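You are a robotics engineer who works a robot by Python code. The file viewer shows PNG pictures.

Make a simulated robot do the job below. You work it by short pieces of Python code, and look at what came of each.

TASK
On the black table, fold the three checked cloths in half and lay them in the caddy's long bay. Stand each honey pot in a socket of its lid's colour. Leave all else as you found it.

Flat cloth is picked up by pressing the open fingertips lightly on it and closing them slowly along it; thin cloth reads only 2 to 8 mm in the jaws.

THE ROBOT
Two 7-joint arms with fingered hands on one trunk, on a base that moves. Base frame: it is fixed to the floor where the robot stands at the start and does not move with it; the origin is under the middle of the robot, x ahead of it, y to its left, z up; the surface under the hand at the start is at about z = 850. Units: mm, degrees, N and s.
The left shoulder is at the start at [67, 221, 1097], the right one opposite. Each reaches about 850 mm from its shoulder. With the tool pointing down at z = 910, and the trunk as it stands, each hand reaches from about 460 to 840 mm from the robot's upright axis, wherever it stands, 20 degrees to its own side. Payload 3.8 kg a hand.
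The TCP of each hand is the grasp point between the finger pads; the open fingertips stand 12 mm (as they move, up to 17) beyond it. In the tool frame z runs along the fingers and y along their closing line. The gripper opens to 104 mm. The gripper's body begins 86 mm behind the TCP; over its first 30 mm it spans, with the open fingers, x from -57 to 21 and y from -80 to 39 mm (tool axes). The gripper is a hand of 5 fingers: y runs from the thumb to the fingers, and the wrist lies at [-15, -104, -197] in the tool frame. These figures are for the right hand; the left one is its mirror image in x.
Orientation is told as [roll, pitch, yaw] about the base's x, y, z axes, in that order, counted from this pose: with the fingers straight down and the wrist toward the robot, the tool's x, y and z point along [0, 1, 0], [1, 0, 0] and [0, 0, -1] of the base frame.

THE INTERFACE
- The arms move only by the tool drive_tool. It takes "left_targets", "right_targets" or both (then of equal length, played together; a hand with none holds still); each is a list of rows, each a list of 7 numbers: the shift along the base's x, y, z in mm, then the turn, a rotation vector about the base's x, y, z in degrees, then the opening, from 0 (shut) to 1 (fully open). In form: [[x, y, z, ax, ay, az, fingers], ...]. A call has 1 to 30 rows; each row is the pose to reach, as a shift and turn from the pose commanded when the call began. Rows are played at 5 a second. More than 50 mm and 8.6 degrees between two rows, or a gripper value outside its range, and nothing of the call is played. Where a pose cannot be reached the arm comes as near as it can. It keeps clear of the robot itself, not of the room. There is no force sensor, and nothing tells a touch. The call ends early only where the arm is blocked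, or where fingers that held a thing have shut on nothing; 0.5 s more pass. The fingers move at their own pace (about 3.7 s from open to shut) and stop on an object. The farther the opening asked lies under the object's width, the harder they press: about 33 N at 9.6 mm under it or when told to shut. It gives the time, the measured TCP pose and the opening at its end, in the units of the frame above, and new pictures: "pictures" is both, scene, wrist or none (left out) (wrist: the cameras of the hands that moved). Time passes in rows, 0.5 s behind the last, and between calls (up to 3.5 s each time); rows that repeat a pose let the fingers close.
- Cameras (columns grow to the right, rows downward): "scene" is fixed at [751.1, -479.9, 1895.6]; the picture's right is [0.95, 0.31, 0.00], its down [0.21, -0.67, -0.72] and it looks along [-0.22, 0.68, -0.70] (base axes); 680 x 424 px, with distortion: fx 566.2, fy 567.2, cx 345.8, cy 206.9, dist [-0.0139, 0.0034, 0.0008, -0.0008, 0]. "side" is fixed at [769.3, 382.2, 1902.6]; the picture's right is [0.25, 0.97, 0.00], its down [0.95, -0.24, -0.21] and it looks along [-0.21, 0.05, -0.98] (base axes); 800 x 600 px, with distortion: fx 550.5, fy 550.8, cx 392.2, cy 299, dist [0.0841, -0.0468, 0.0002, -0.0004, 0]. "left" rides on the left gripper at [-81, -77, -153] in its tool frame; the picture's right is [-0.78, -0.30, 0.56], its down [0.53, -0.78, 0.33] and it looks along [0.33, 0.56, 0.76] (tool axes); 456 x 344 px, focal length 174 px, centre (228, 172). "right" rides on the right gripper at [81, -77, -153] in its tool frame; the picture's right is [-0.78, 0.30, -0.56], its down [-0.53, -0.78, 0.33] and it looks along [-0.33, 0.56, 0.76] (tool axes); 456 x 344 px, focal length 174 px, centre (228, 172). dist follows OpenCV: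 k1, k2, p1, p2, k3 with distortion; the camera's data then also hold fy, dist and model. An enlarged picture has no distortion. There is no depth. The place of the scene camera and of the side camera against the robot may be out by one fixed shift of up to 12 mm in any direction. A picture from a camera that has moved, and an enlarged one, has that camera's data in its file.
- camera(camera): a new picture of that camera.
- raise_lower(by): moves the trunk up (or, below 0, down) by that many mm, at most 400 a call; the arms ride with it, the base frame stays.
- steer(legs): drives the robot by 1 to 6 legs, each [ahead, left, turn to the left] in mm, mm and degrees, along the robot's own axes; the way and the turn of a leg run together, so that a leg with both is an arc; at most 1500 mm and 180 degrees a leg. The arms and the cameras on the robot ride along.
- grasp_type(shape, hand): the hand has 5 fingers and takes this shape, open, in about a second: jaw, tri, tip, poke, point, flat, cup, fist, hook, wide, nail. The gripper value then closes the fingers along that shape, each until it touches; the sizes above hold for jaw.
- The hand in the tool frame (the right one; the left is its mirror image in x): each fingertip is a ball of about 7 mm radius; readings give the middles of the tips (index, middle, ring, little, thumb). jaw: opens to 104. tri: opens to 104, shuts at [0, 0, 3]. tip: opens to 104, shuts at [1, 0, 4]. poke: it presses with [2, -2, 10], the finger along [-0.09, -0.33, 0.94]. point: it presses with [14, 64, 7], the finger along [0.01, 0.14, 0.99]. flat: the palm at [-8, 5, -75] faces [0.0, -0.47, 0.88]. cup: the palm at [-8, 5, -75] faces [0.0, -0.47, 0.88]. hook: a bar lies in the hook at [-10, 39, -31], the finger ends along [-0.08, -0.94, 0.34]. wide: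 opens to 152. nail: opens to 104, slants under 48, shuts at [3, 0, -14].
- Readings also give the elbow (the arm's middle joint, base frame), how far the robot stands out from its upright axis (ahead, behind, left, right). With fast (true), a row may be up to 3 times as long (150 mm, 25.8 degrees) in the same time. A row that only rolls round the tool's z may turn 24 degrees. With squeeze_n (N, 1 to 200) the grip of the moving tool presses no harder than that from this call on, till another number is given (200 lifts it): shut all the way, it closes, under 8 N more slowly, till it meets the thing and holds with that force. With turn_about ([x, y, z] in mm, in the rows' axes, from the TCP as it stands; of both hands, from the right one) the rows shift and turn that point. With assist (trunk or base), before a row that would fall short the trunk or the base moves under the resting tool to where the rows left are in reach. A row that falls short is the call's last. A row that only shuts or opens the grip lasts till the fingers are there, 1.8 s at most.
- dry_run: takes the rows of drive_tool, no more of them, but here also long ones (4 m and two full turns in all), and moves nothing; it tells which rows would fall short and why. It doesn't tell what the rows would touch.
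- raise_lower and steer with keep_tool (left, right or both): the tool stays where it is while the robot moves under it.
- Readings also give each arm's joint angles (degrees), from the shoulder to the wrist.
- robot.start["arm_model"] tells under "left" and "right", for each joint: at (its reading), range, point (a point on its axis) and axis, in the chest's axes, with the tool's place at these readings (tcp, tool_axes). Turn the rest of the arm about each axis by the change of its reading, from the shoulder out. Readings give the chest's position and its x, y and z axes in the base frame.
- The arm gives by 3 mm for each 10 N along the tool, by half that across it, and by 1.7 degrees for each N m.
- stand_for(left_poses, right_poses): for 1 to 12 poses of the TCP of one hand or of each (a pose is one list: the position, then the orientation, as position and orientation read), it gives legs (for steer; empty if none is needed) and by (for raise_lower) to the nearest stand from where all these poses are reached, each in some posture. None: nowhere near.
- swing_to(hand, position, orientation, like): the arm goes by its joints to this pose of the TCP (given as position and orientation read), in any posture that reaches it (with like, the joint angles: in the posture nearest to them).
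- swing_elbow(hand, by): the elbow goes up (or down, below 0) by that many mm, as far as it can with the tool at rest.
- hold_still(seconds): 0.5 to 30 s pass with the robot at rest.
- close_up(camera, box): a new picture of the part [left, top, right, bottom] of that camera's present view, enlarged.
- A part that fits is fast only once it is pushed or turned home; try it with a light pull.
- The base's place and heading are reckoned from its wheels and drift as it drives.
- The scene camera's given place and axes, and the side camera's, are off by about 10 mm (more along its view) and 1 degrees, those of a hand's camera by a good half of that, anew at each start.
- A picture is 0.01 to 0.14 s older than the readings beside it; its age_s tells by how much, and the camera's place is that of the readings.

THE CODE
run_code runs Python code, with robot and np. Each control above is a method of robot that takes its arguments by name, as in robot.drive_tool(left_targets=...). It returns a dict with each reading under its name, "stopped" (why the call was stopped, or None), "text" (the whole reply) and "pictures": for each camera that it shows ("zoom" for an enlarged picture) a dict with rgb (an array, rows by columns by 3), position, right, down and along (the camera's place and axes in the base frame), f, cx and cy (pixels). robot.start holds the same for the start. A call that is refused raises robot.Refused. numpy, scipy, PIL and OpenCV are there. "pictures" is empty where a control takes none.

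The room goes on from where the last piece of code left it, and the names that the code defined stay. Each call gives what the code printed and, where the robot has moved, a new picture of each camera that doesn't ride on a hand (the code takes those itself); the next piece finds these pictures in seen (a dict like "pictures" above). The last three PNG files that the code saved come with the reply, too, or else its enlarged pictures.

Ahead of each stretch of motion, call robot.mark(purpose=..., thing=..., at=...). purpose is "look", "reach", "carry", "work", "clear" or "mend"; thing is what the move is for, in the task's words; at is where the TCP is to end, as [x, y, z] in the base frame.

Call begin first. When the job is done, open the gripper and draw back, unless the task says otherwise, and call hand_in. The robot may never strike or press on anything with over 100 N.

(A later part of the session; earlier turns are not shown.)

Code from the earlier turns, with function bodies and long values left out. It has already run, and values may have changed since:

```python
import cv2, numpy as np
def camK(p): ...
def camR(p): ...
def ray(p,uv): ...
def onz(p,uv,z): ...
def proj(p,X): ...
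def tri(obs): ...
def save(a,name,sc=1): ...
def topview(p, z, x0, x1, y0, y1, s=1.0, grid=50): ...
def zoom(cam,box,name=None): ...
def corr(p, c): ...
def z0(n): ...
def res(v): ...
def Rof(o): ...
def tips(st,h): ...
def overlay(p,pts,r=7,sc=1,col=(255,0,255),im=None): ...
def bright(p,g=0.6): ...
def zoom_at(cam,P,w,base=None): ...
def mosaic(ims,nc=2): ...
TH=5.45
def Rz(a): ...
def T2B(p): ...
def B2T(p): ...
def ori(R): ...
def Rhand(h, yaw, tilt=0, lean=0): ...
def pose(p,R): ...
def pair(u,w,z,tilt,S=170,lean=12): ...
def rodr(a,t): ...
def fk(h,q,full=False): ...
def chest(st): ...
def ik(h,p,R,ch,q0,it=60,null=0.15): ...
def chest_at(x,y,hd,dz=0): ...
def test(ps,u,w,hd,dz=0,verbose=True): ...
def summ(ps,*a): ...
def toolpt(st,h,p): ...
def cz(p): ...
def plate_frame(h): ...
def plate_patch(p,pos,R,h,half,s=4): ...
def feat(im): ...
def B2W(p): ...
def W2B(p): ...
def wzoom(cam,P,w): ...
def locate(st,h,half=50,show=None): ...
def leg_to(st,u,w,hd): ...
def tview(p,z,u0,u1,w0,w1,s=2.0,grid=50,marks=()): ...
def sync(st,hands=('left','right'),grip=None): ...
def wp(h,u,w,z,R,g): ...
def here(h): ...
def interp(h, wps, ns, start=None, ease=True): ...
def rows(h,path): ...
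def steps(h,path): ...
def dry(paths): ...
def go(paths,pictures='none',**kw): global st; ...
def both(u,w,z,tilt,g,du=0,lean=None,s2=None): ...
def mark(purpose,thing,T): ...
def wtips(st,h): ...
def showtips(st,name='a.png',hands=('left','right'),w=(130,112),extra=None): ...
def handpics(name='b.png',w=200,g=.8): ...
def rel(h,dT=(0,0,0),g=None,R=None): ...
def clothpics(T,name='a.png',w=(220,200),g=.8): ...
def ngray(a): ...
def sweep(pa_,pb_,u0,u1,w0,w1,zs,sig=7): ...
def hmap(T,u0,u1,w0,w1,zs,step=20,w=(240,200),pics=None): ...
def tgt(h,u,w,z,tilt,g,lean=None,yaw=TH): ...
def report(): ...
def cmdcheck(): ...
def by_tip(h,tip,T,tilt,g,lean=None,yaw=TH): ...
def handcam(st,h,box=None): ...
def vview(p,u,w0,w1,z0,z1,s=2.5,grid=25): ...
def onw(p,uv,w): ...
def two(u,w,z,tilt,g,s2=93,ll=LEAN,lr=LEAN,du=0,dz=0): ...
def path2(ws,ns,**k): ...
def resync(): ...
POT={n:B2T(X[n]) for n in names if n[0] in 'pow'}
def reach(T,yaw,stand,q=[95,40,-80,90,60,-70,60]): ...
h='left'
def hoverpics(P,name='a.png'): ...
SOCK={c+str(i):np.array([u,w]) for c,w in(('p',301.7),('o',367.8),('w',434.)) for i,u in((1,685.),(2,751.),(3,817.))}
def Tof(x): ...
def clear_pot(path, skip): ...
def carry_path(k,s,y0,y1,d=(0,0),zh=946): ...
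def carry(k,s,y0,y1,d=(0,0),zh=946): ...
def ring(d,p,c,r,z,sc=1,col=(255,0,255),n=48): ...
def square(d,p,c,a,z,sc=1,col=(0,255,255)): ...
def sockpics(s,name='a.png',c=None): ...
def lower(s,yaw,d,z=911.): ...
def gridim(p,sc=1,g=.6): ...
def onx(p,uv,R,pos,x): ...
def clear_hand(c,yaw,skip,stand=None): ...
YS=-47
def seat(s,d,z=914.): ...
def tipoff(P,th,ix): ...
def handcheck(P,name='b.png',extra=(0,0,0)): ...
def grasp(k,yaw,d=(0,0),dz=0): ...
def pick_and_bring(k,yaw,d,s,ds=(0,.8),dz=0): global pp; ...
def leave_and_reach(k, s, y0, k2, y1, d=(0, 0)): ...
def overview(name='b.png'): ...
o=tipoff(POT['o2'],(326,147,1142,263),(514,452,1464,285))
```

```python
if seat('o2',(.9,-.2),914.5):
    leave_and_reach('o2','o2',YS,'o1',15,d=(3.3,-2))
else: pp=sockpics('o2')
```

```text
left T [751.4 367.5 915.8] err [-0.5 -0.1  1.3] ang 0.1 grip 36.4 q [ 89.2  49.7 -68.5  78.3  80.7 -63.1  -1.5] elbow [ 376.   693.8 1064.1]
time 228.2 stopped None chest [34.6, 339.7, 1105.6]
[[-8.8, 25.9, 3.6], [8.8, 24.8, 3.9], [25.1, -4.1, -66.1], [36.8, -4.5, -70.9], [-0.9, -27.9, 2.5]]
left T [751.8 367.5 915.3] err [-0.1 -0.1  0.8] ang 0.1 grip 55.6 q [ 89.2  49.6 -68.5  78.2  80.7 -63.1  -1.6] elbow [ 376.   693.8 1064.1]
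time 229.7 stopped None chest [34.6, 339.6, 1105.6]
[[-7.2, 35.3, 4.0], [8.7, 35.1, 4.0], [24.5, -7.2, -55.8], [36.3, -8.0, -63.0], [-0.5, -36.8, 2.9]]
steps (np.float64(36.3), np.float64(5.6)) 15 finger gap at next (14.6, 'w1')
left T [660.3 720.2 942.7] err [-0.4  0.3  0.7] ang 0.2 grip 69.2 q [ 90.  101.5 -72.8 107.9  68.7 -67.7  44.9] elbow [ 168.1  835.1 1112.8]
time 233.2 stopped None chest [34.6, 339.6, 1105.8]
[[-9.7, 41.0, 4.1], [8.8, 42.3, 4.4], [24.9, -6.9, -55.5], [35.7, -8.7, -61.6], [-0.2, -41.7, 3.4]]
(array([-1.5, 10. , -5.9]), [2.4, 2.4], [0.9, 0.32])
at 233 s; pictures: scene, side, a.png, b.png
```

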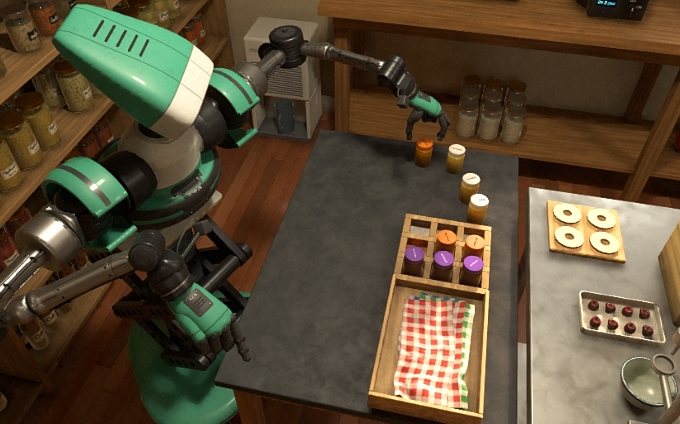

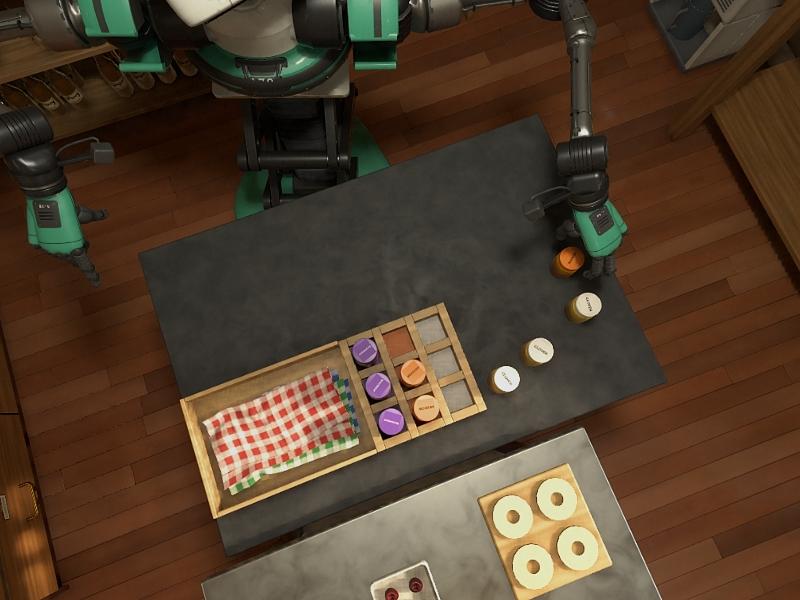

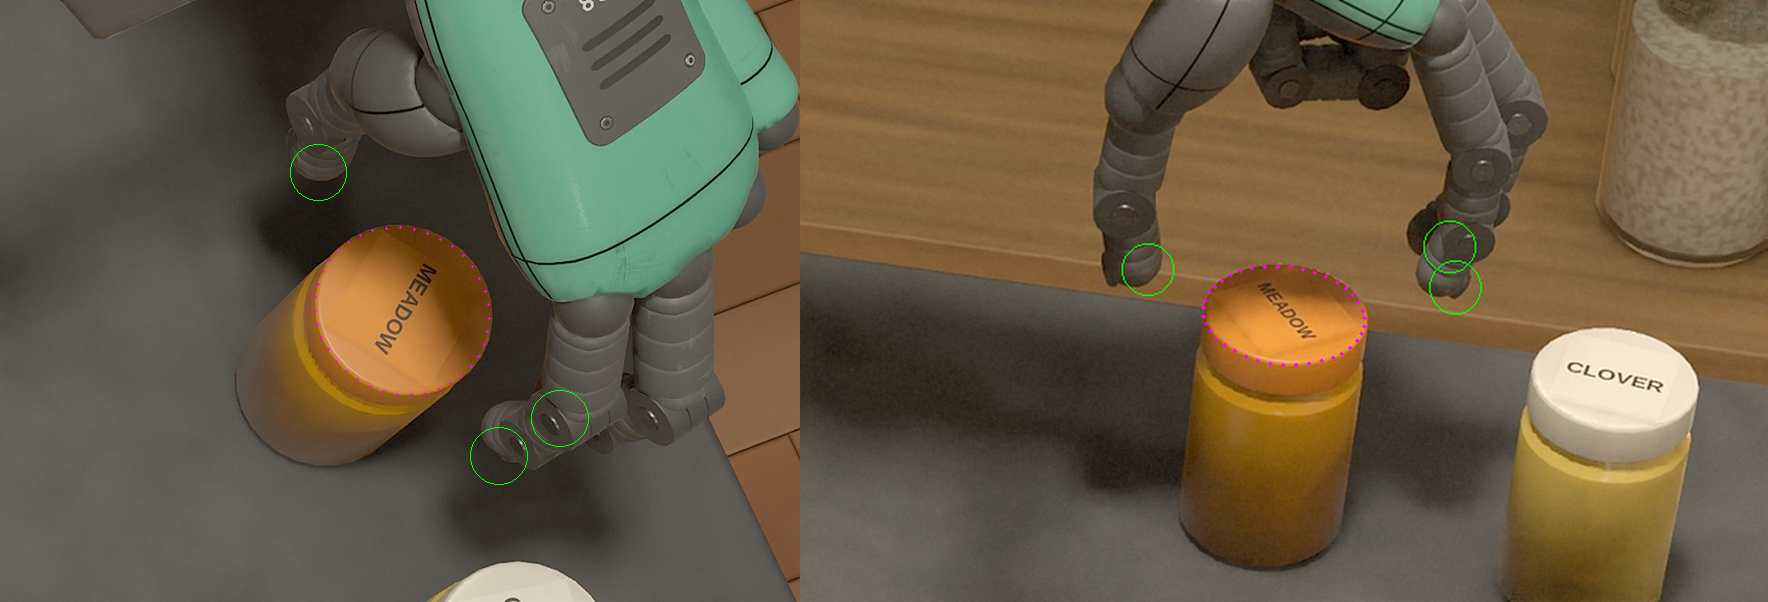

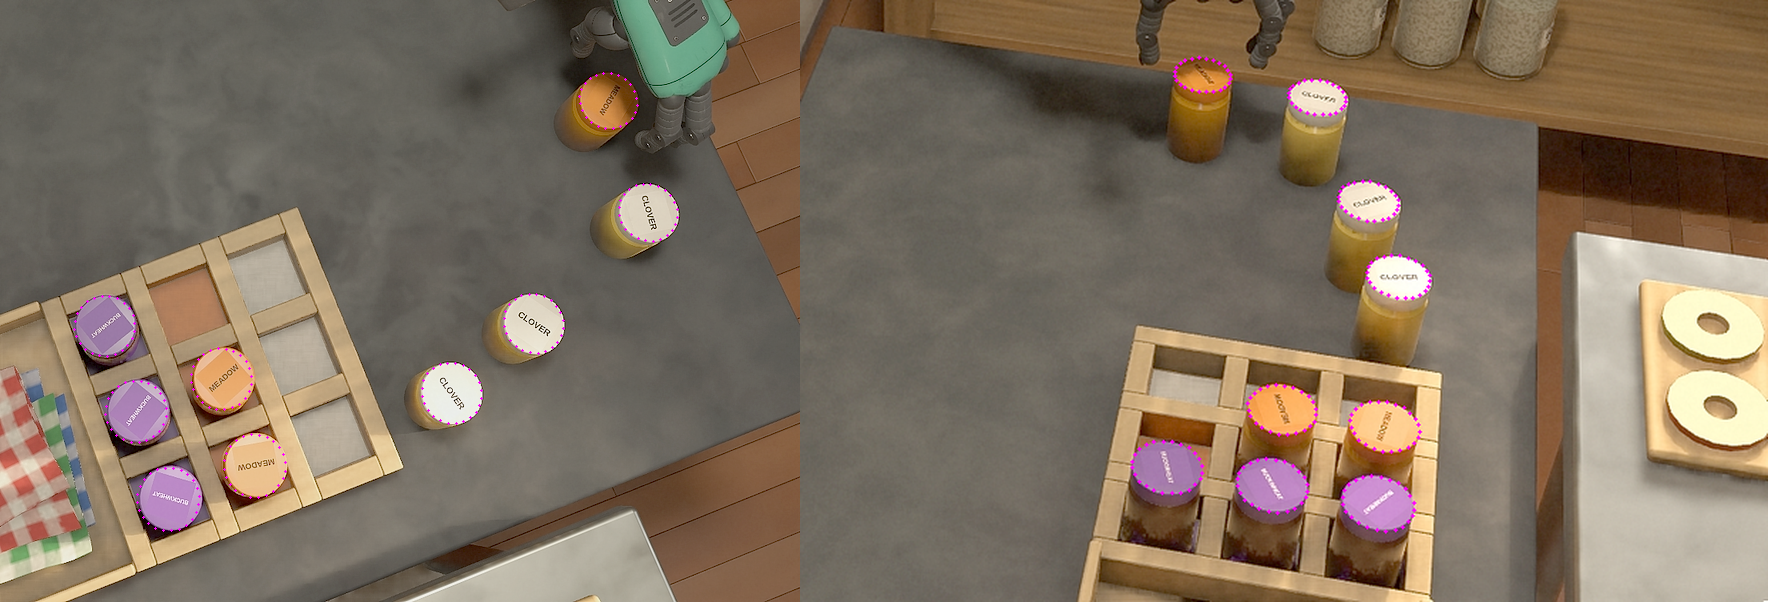

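```python
o=tipoff(POT['o1'],(321,152,1135,262),(509,429,1441,274));print(o)
pick_and_bring('o1',15,tuple(-o[:2]+[.3,0]),'o1',ds=(1.,.8),dz=-.5)
```

```text
4 [-4.3  2.6  0.1] [0.4, 0.4]
0 [-5.   4.9  0.2] [0.4, 0.4]
[-4.7  3.8  0.1]
left T [662.  718.3 906.9] err [-0.3  0.2  0.4] ang 0.3 grip 38.6 q [ 87.  101.5 -76.  108.2  66.2 -62.3  47.9] elbow [ 169.2  835.  1112.9]
time 235.6 stopped None chest [34.6, 339.8, 1105.8]
[[-8.4, 25.5, 3.6], [8.6, 26.2, 4.0], [25.1, -6.2, -60.4], [36.2, -8.0, -64.6], [0.8, -27.2, 2.8]]
steps (np.float64(40.3), np.float64(5.6)) gap (np.float64(21.0), 'o2') 17
left T [686.2 368.8 946.5] err [0.2 0.3 0.5] ang 0.1 grip 36.8 q [ 90.2  58.6 -67.5  97.1  79.6 -66.8   9.7] elbow [ 351.   731.9 1073.8]
time 239.4 stopped None chest [35.5, 339.7, 1104.5]
[[-9.0, 25.3, 3.9], [8.6, 26.2, 4.0], [24.9, -4.1, -66.7], [36.9, -4.4, -70.2], [-0.4, -28.4, 3.0]]
(array([ 1.6,  7.3, -3.2]), [0.3, 0.3], [0.94, 0.93])
at 239 s; pictures: scene, side, a.png, b.png
```

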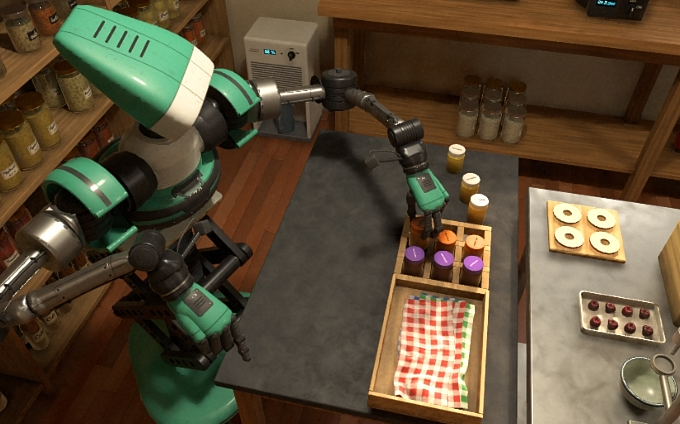

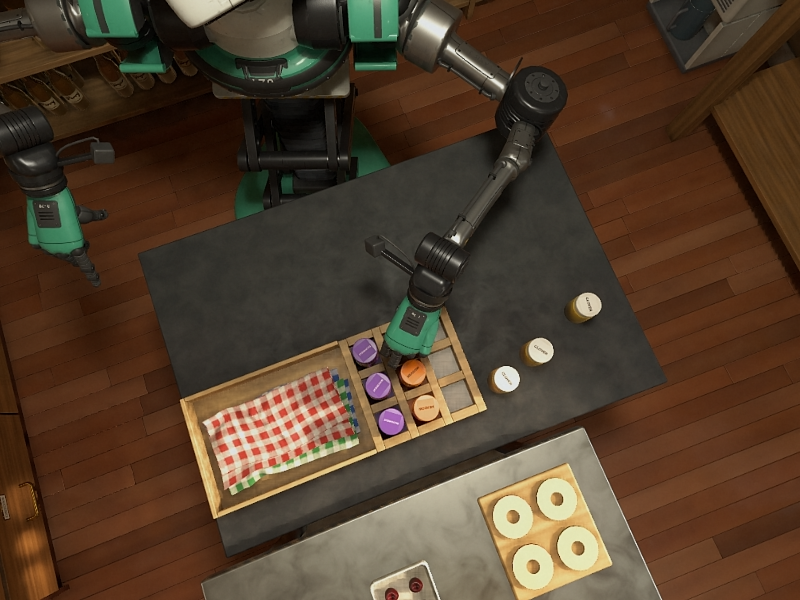

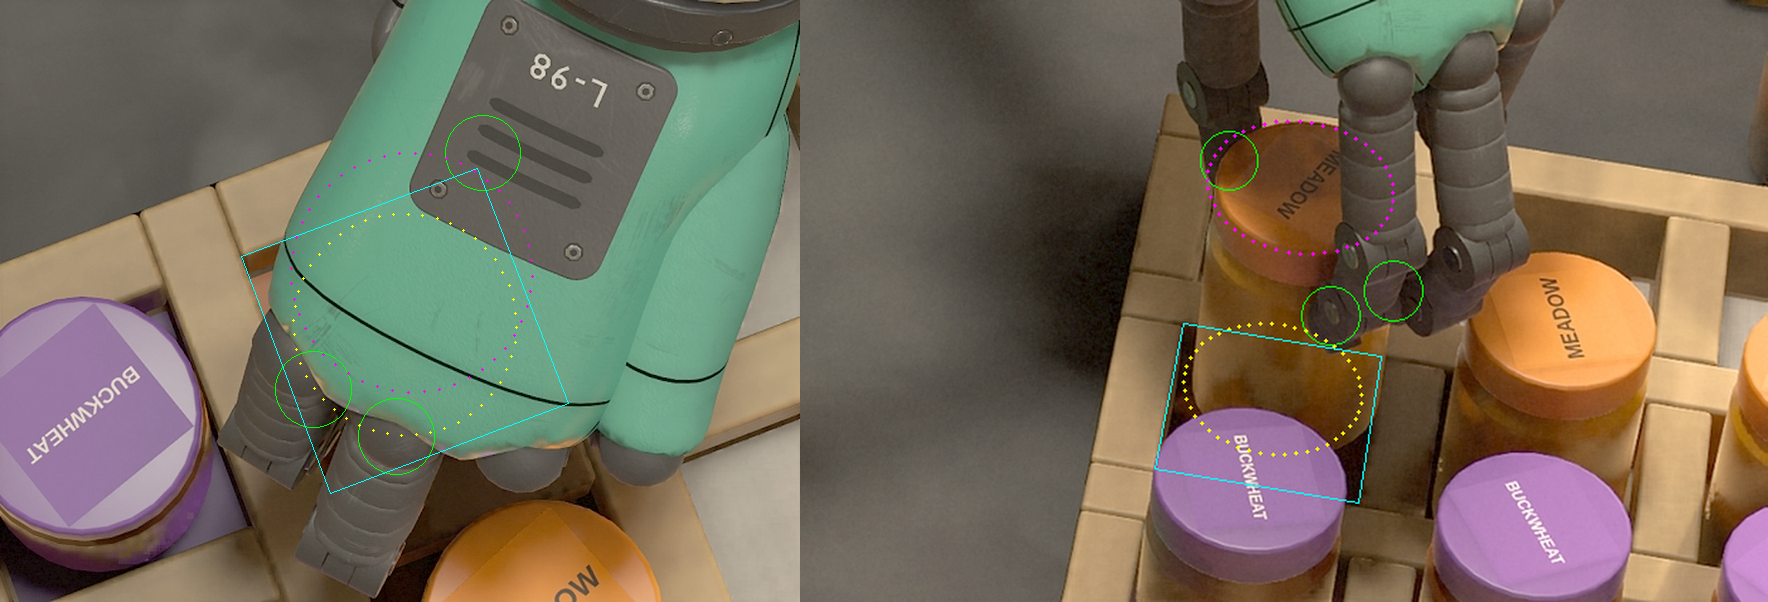

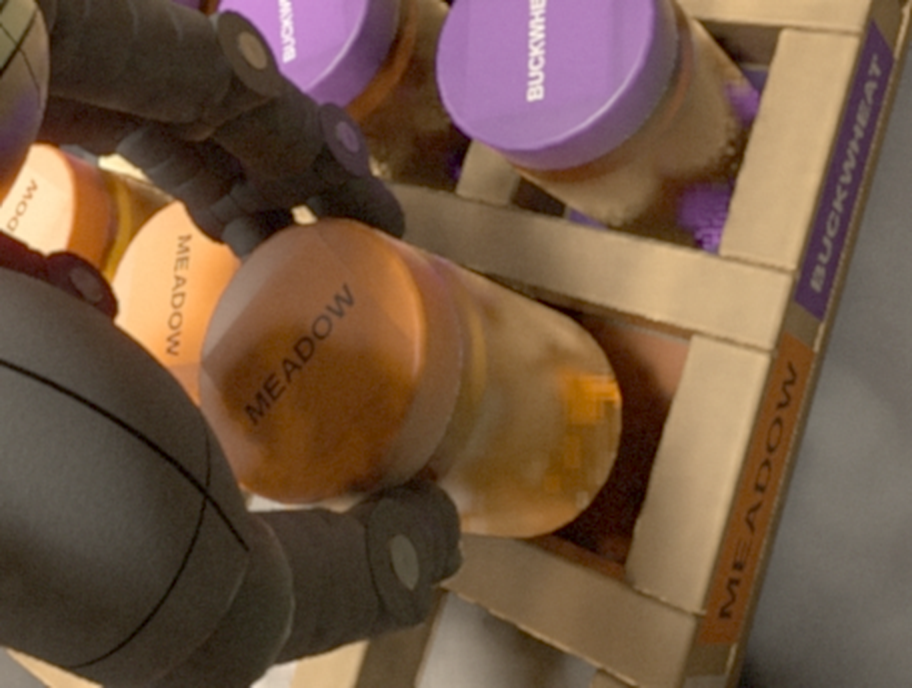

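```python
if seat('o1',(-1.1,1.),915.):
    leave_and_reach('o1','o1',YS,'w3',-25,d=(2.5,-2))
    handcheck(POT['w3'],'c.png',extra=(-2.5,2,0))
else: pp=sockpics('o1')
```

```text
left T [683.9 368.3 916.8] err [ 0.1 -0.5  1.8] ang 0.2 grip 36.8 q [ 88.3  59.7 -70.3  98.2  78.4 -62.3  10.3] elbow [ 346.9  736.  1068.1]
time 240.5 stopped None chest [35.0, 339.6, 1105.1]
[[-9.0, 25.3, 3.9], [8.6, 26.2, 4.0], [24.9, -4.1, -66.7], [36.9, -4.4, -70.2], [-0.4, -28.4, 3.0]]
left T [683.5 369.  915.7] err [-0.4  0.2  0.7] ang 0.1 grip 55.8 q [ 88.2  59.8 -70.4  98.3  78.2 -62.4  10.4] elbow [ 346.9  736.  1068.1]
time 242.0 stopped None chest [35.0, 339.8, 1105.0]
[[-9.1, 35.0, 4.1], [8.5, 35.3, 3.8], [24.6, -5.9, -57.2], [37.6, -5.9, -64.1], [-0.5, -36.2, 3.2]]
steps (np.float64(36.3), np.float64(4.3)) 10 finger gap at next (27.7, 'w2')
left T [821.5 520.2 942.9] err [-0.3 -0.   0.9] ang 0.4 grip 68.2 q [ 92.1  55.6 -66.   64.1  78.  -65.2   0.3] elbow [ 360.9  719.  1079.9]
time 244.5 stopped None chest [34.5, 339.9, 1106.3]
[[-8.9, 41.4, 3.9], [9.0, 41.1, 3.1], [25.3, -7.4, -56.1], [35.1, -7.9, -61.8], [-1.1, -42.1, 2.8]]
(array([-1.2,  9.7, -3.5]), [0.1, 0.1], [0.94, 0.79])
at 245 s; pictures: scene, side, a.png, b.png, c.png
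```

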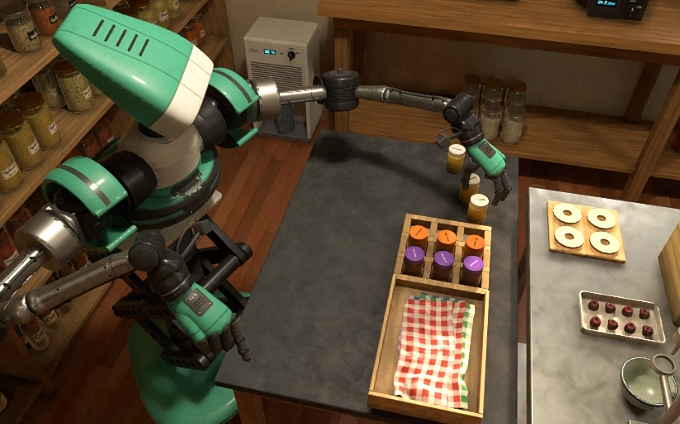

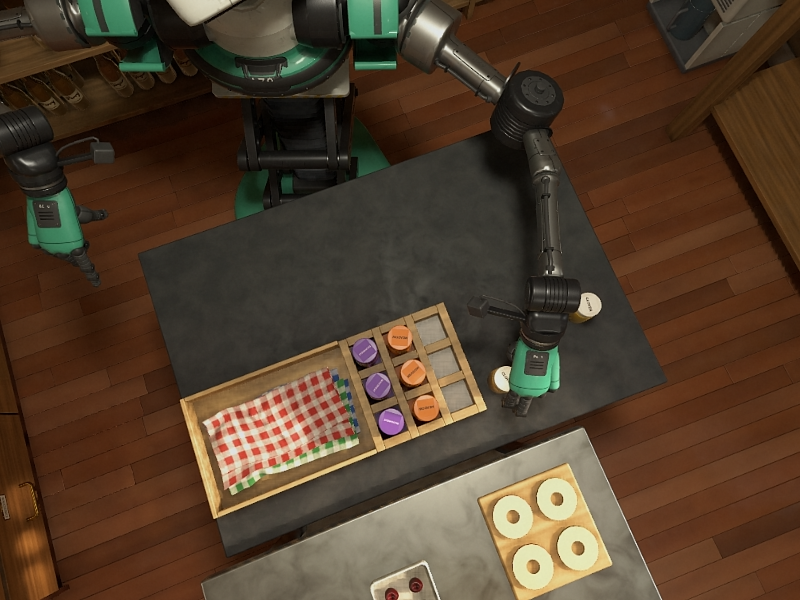

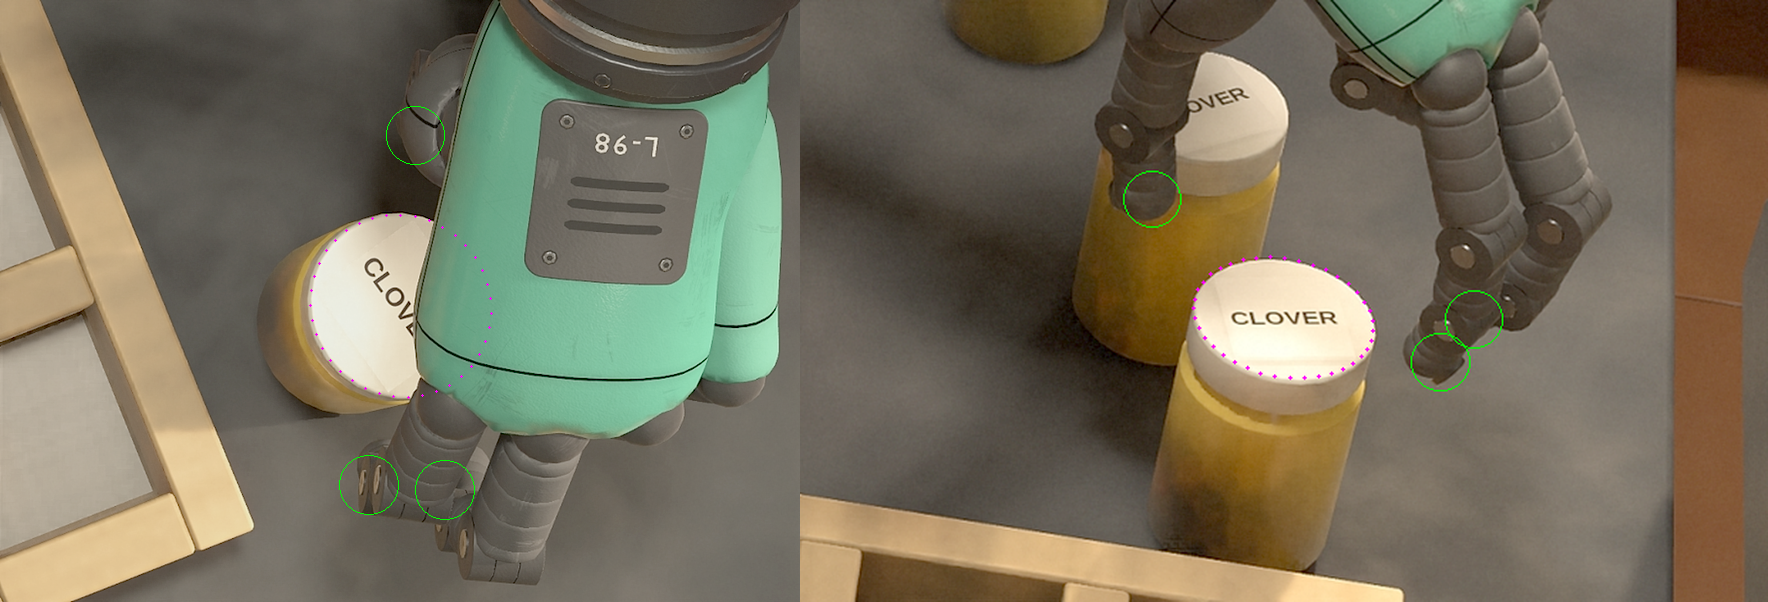

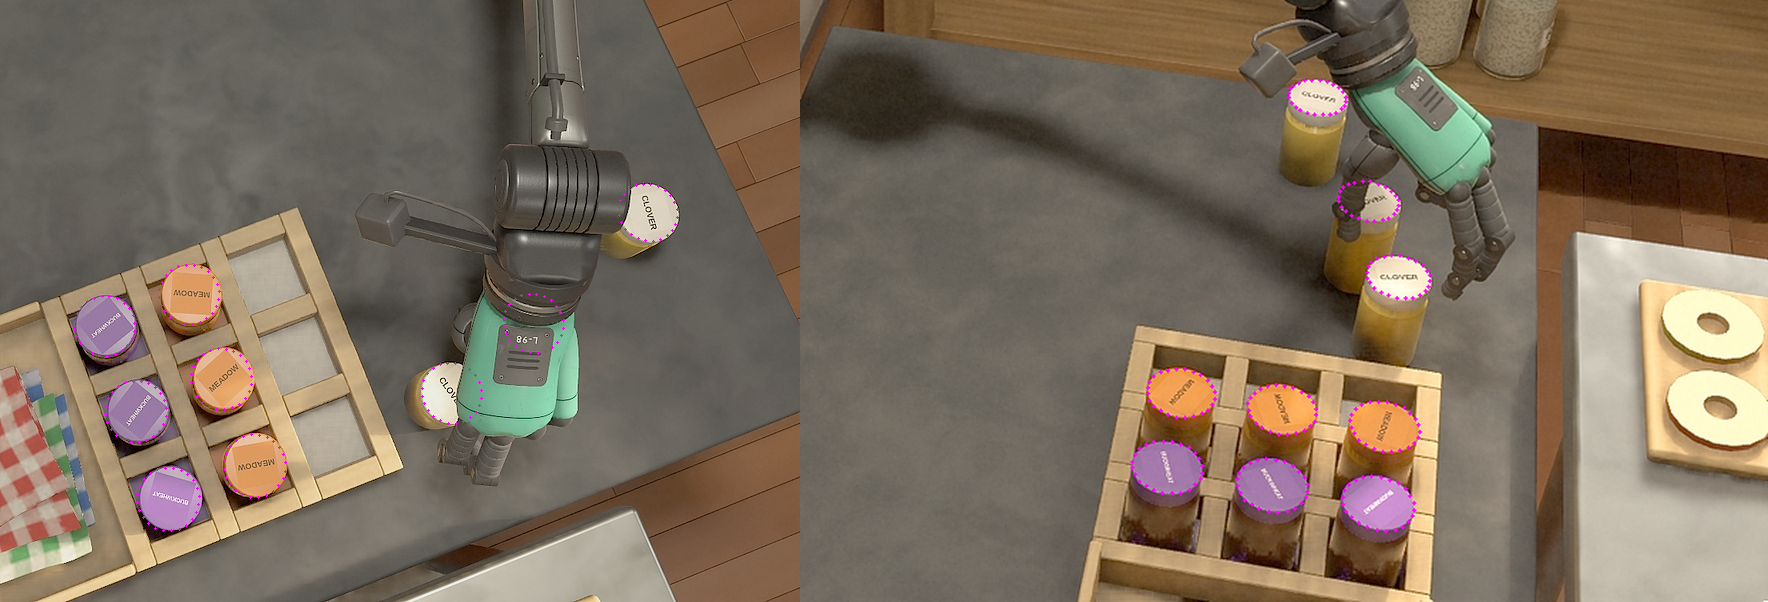

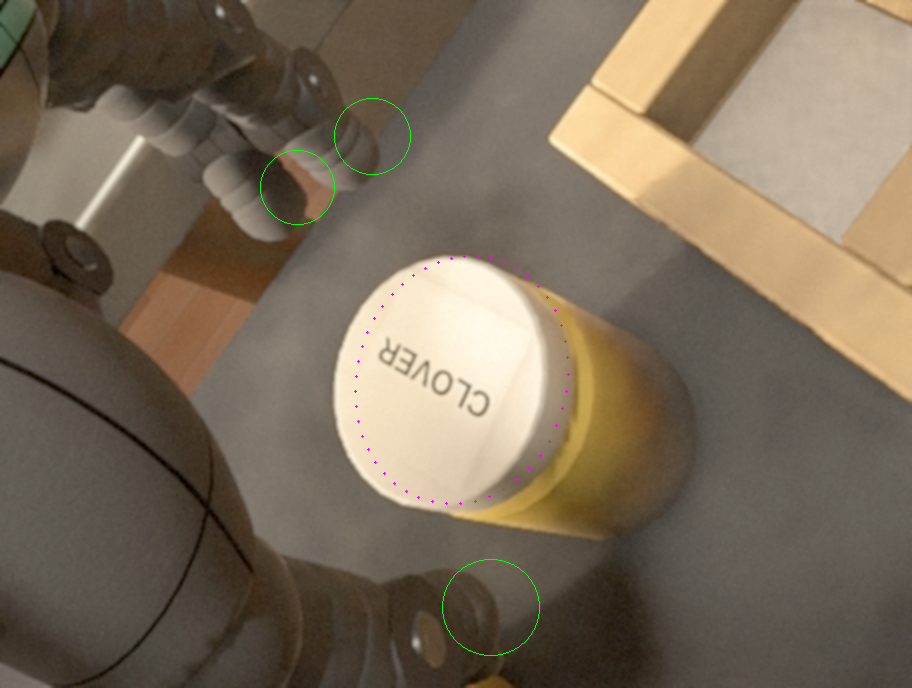

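```python
def carry_path(k,s,y0,y1,d=(0,0),zh=946):
    A=here(h)[:2];S=SOCK[s]+d;D=S-A;L=np.linalg.norm(D);e=D/L
    f=lambda q,z,t:tgt(h,q[0],q[1],z,0,0.,lean=0,yaw=TH+y0+(y1-y0)*t)
    n=max(2,int(np.ceil((L-40)/34)),int(np.ceil(abs(y1-y0)*.8/5.5)))
    return interp(h,[f(A,924,0),f(A+3*e,949,.03),f(A+18*e,966,.14),f(S-18*e,964,.9),f(S-3*e,954,.99),f(S,zh,1)],[1,1,1,n,1,1])
pick_and_bring('w3',-25,(2.6,-2.),'w3',ds=(1.5,-.5),dz=-1)
```

```text
left T [821.4 520.4 907. ] err [-0.5  0.2  1. ] ang 0.4 grip 37.8 q [ 87.9  56.1 -66.1  65.   77.7 -61.1   0.5] elbow [ 357.   722.2 1067. ]
time 247.8 stopped None chest [34.4, 340.0, 1106.3]
[[-9.5, 27.1, 4.2], [8.4, 25.2, 4.3], [25.3, -7.2, -63.6], [36.9, -7.1, -69.0], [-0.1, -28.9, 2.3]]
steps (np.float64(25.2), np.float64(4.8)) gap (np.float64(21.7), 'o3') 9
left T [818.8 433.3 946. ] err [ 0.3 -0.1  0. ] ang 0.3 grip 37.6 q [ 94.3  43.2 -64.   53.1  86.2 -69.1 -21.9] elbow [ 393.   664.9 1080.8]
time 250.0 stopped None chest [35.6, 339.6, 1104.5]
[[-9.5, 27.1, 4.2], [8.4, 25.2, 4.3], [24.1, -5.1, -65.7], [36.6, -4.5, -70.8], [-1.0, -26.7, 2.9]]
(array([-0.4,  9.1, -2.7]), [0.0, 0.0], [0.93, 0.92])
at 250 s; pictures: scene, side, a.png, b.png
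```

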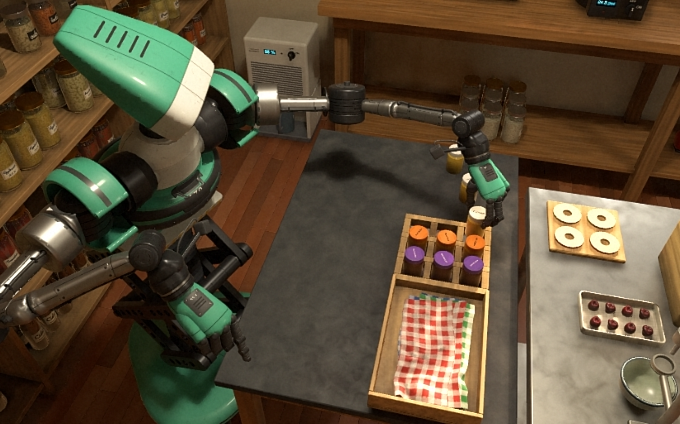

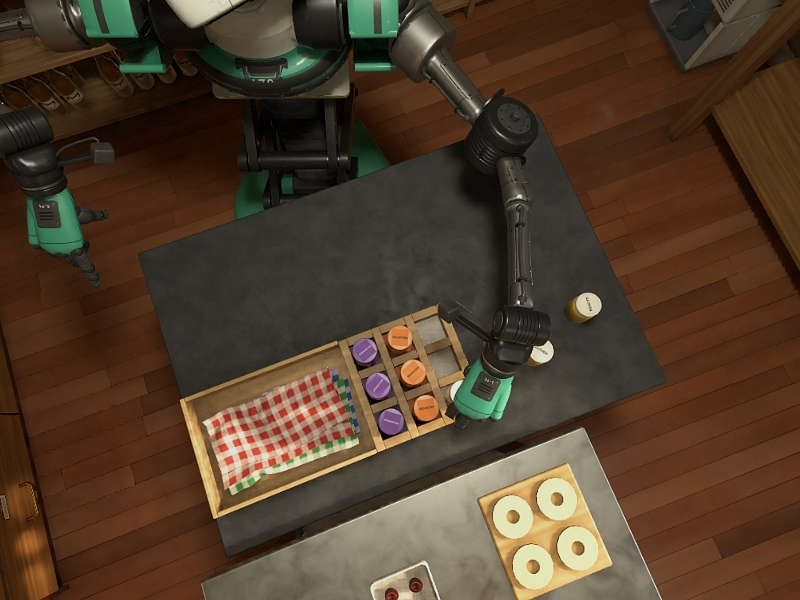

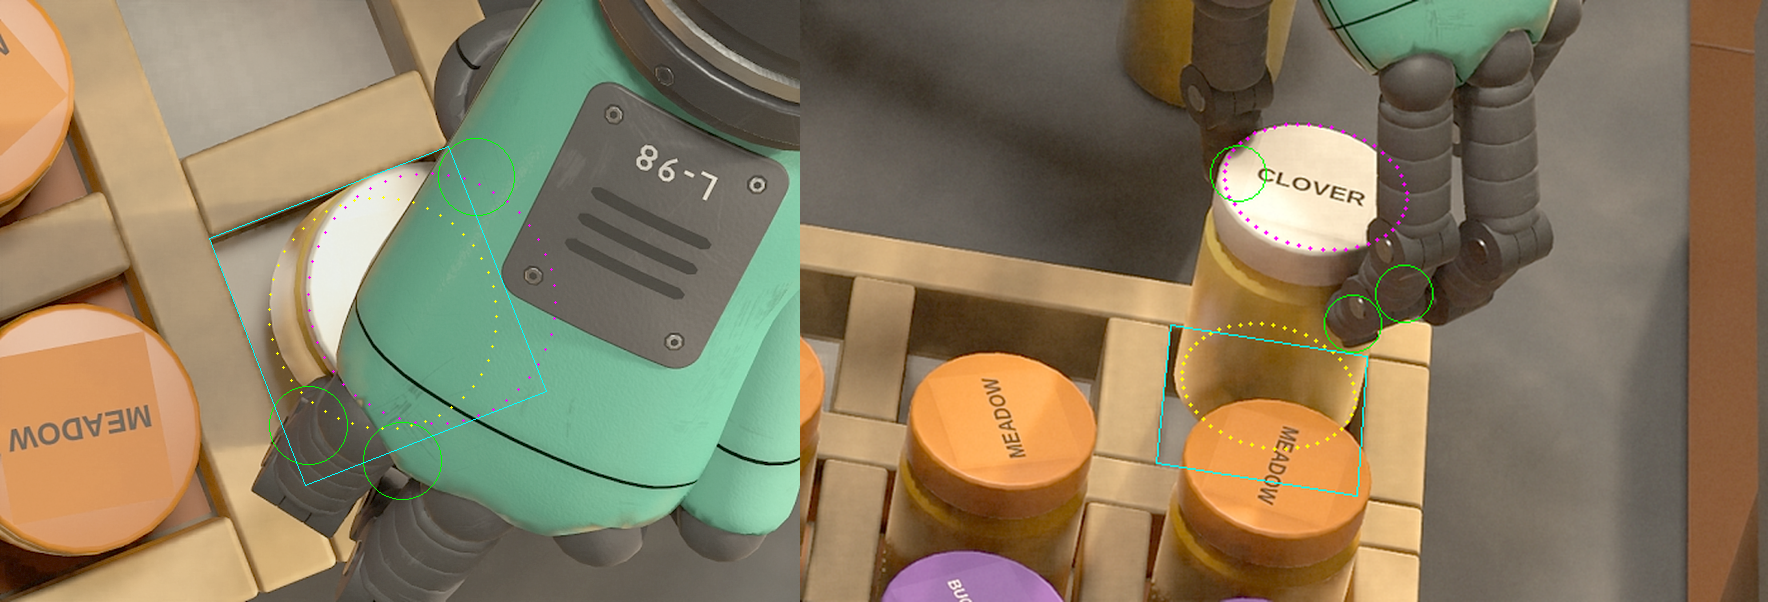

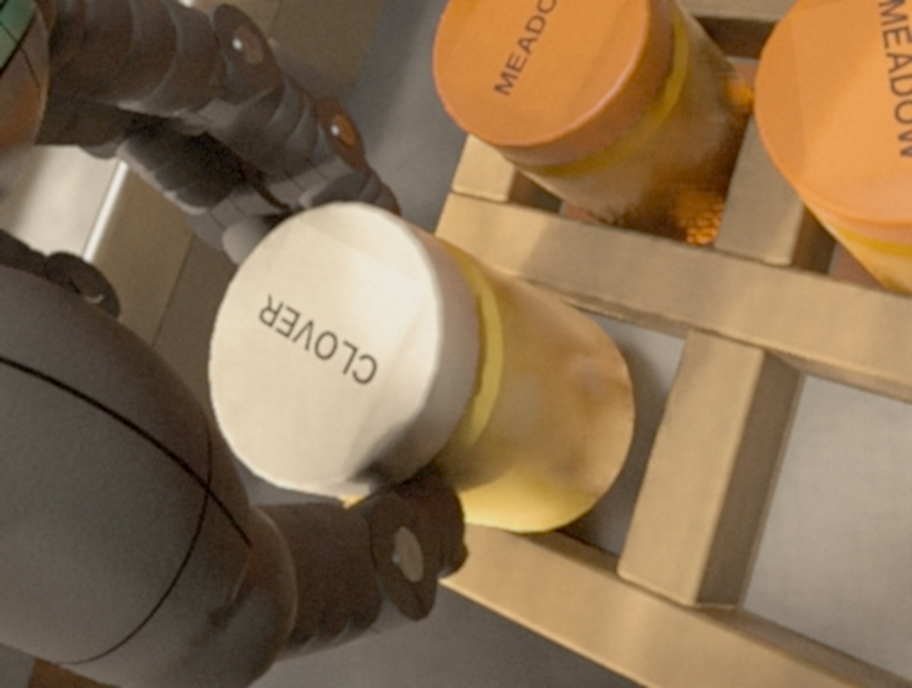

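```python
if seat('w3',(2.2,-.7),914.5):
    leave_and_reach('w3','w3',YS,'w2',-20,d=(3.3,-2.7))
    handcheck(POT['w2'],'c.png',extra=(-3.3,2.7,0))
else: pp=sockpics('w3')
```

```text
left T [819.1 433.5 915.4] err [-0.2  0.2  0.9] ang 0.2 grip 37.2 q [ 91.8  44.1 -66.3  53.9  87.9 -65.  -22.5] elbow [ 389.8  669.1 1071.1]
time 251.1 stopped None chest [35.1, 339.8, 1105.1]
[[-9.5, 27.1, 4.2], [8.1, 24.4, 3.6], [24.1, -5.1, -65.7], [36.6, -4.5, -70.8], [-1.0, -26.7, 2.9]]
left T [819.1 433.3 914.9] err [-0.1  0.   0.4] ang 0.3 grip 55.2 q [ 91.8  44.  -66.3  53.7  87.9 -65.  -22.6] elbow [ 389.8  669.1 1071.1]
time 252.6 stopped None chest [35.1, 339.7, 1105.0]
[[-9.3, 34.2, 3.9], [7.6, 34.3, 3.9], [24.9, -7.2, -56.9], [36.6, -9.6, -62.8], [-1.4, -35.7, 2.9]]
steps (np.float64(32.7), np.float64(6.6)) 9 finger gap at next (65.2, 'w1')
left T [797.1 596.5 942.7] err [0.2 0.4 0.7] ang 0.3 grip 69.6 q [ 90.4  67.8 -66.5  72.2  80.7 -64.1   1.9] elbow [ 318.9  765.1 1083. ]
time 254.9 stopped None chest [35.0, 339.7, 1105.0]
[[-9.0, 41.3, 3.5], [8.4, 40.9, 3.3], [25.1, -7.1, -55.7], [35.7, -8.0, -61.9], [0.1, -42.2, 3.0]]
(array([-2. , 10. , -3.3]), [0.2, 0.2], [0.95, 0.73])
at 255 s; pictures: scene, side, a.png, b.png, c.png
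```

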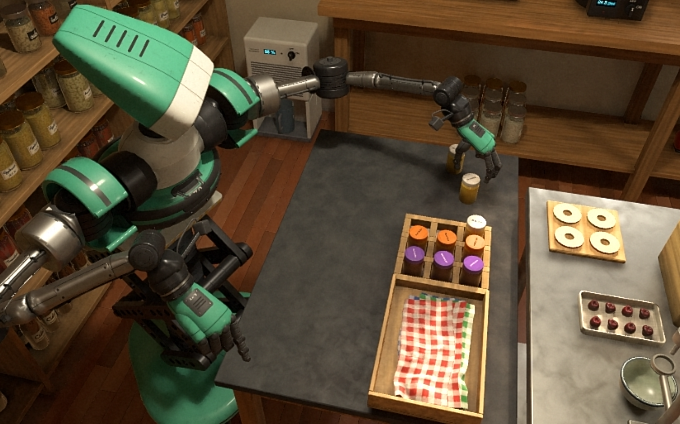

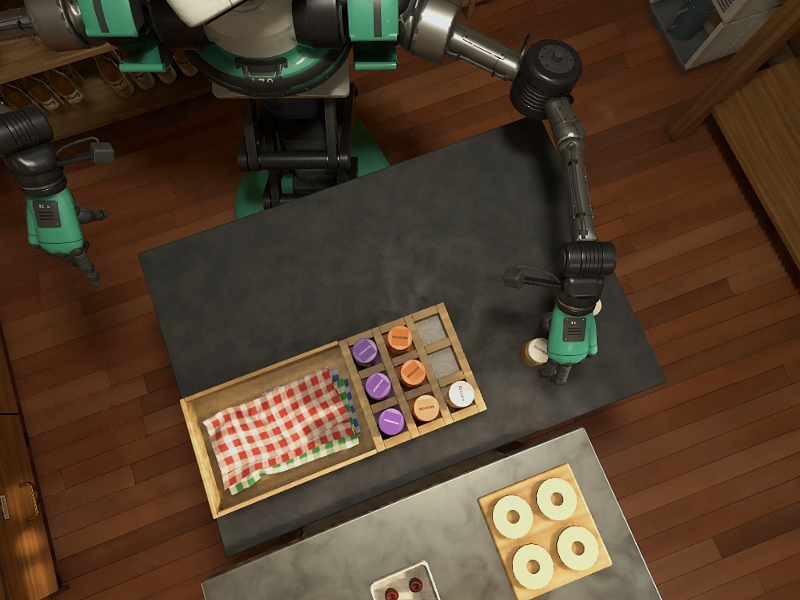

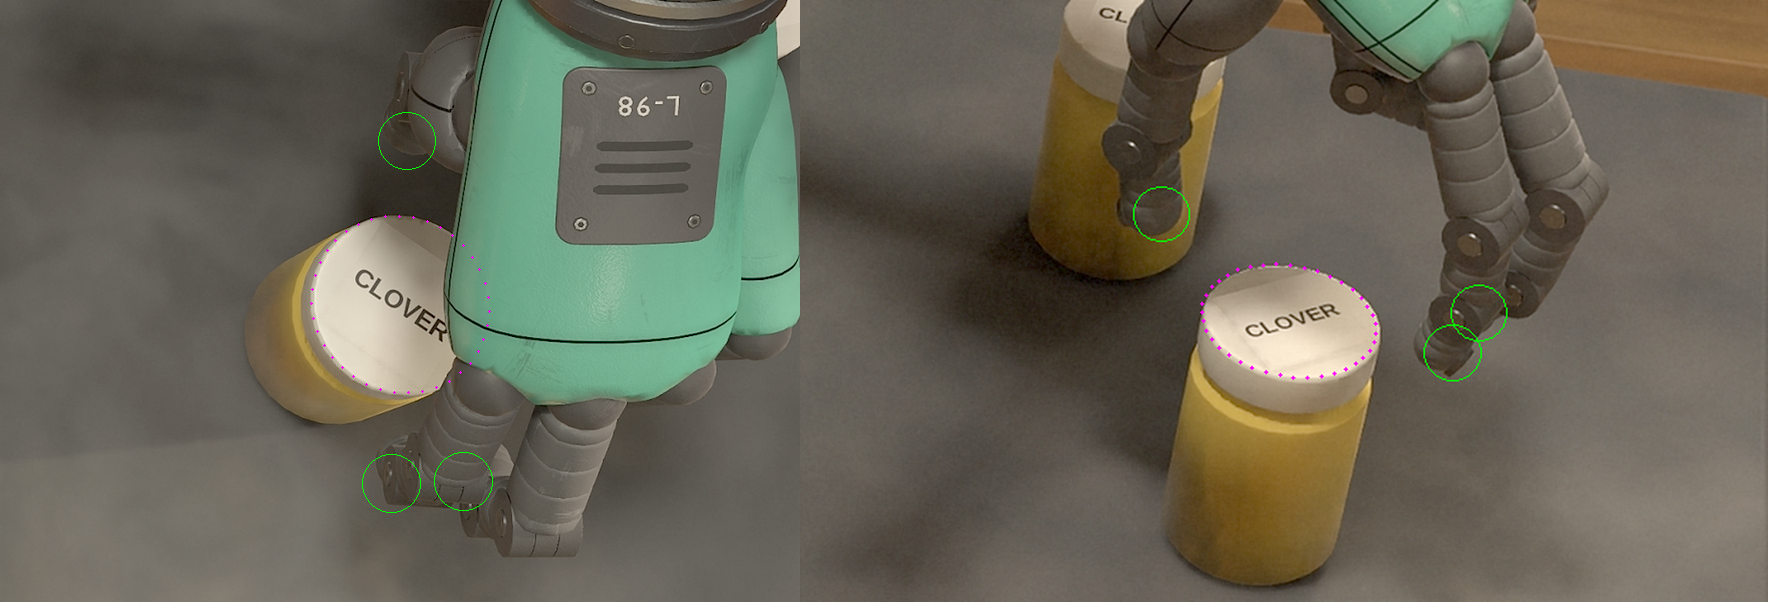

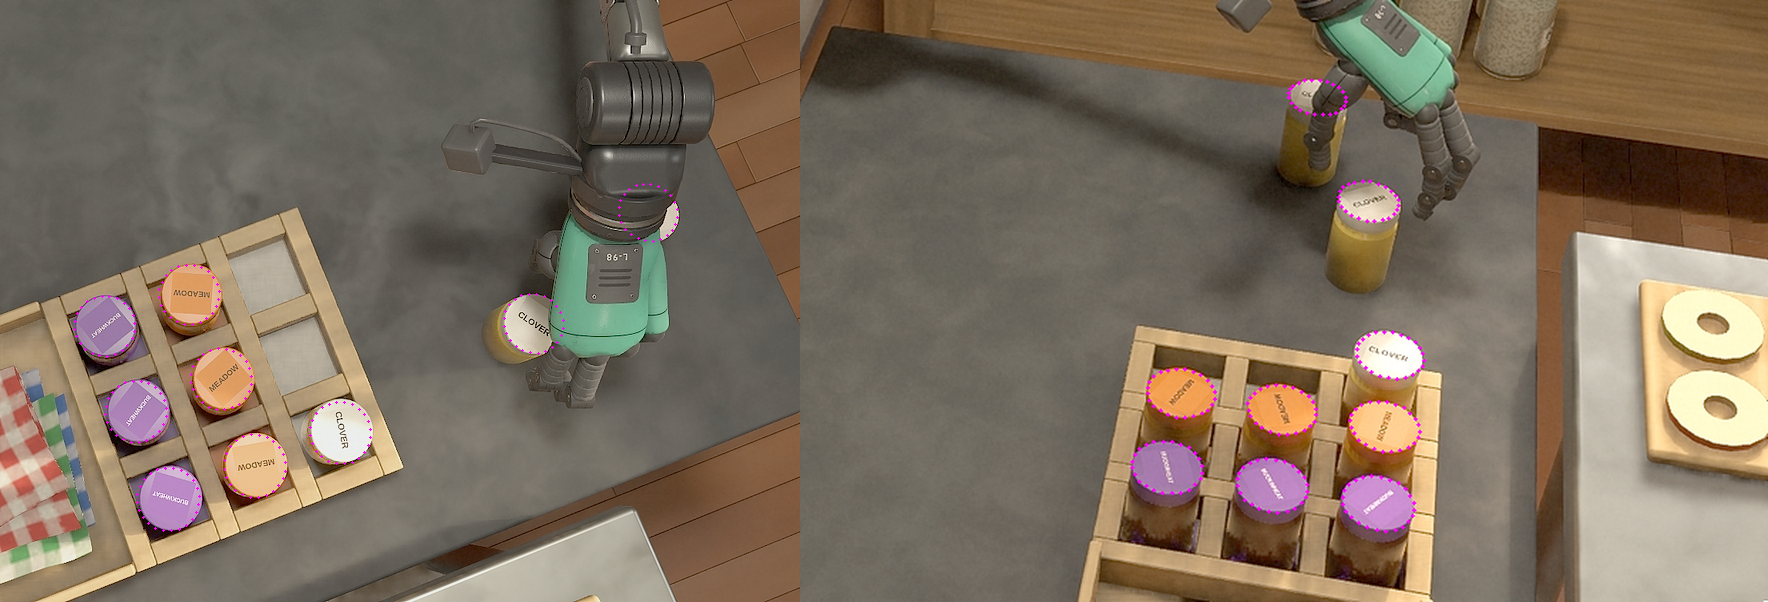

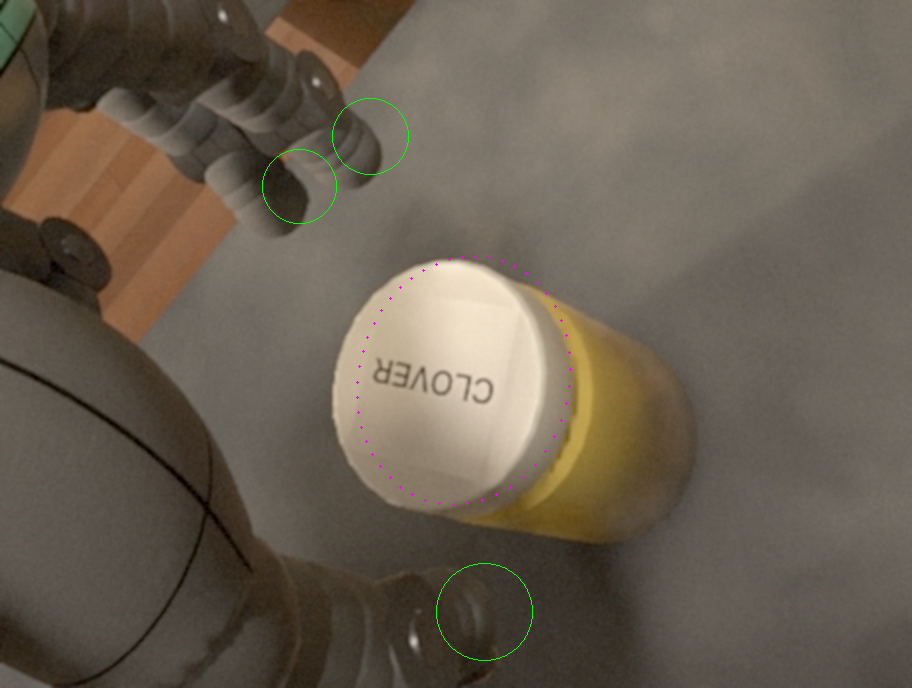

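```python
pick_and_bring('w2',-20,(3.,-2.3),'w2',ds=(1.5,-.3),dz=-1)
```

```text
left T [796.7 596.7 906.5] err [0.2 0.1 0.5] ang 0.4 grip 39.4 q [ 86.1  68.4 -67.   72.9  80.8 -59.5   2.2] elbow [ 315.9  768.2 1074. ]
time 257.4 stopped None chest [35.0, 339.8, 1105.1]
[[-9.7, 27.6, 4.1], [8.8, 25.9, 2.8], [24.0, -7.1, -60.1], [36.8, -8.4, -66.1], [-0.3, -25.6, 2.9]]
steps (np.float64(38.4), np.float64(5.9)) gap (np.float64(18.2), 'w3') 9
left T [753.  433.8 946.1] err [0.5 0.1 0.1] ang 0.3 grip 38.4 q [ 91.   57.4 -66.5  79.3  86.7 -66.8  -8.1] elbow [ 355.   727.1 1075.9]
time 259.7 stopped None chest [35.3, 339.8, 1104.8]
[[-8.8, 27.1, 4.5], [8.8, 25.9, 2.8], [24.1, -5.2, -65.5], [36.1, -6.4, -70.9], [0.1, -27.0, 3.7]]
(array([ 0.3,  8.5, -3.1]), [0.1, 0.1], [0.94, 0.91])
at 260 s; pictures: scene, side, a.png, b.png
```

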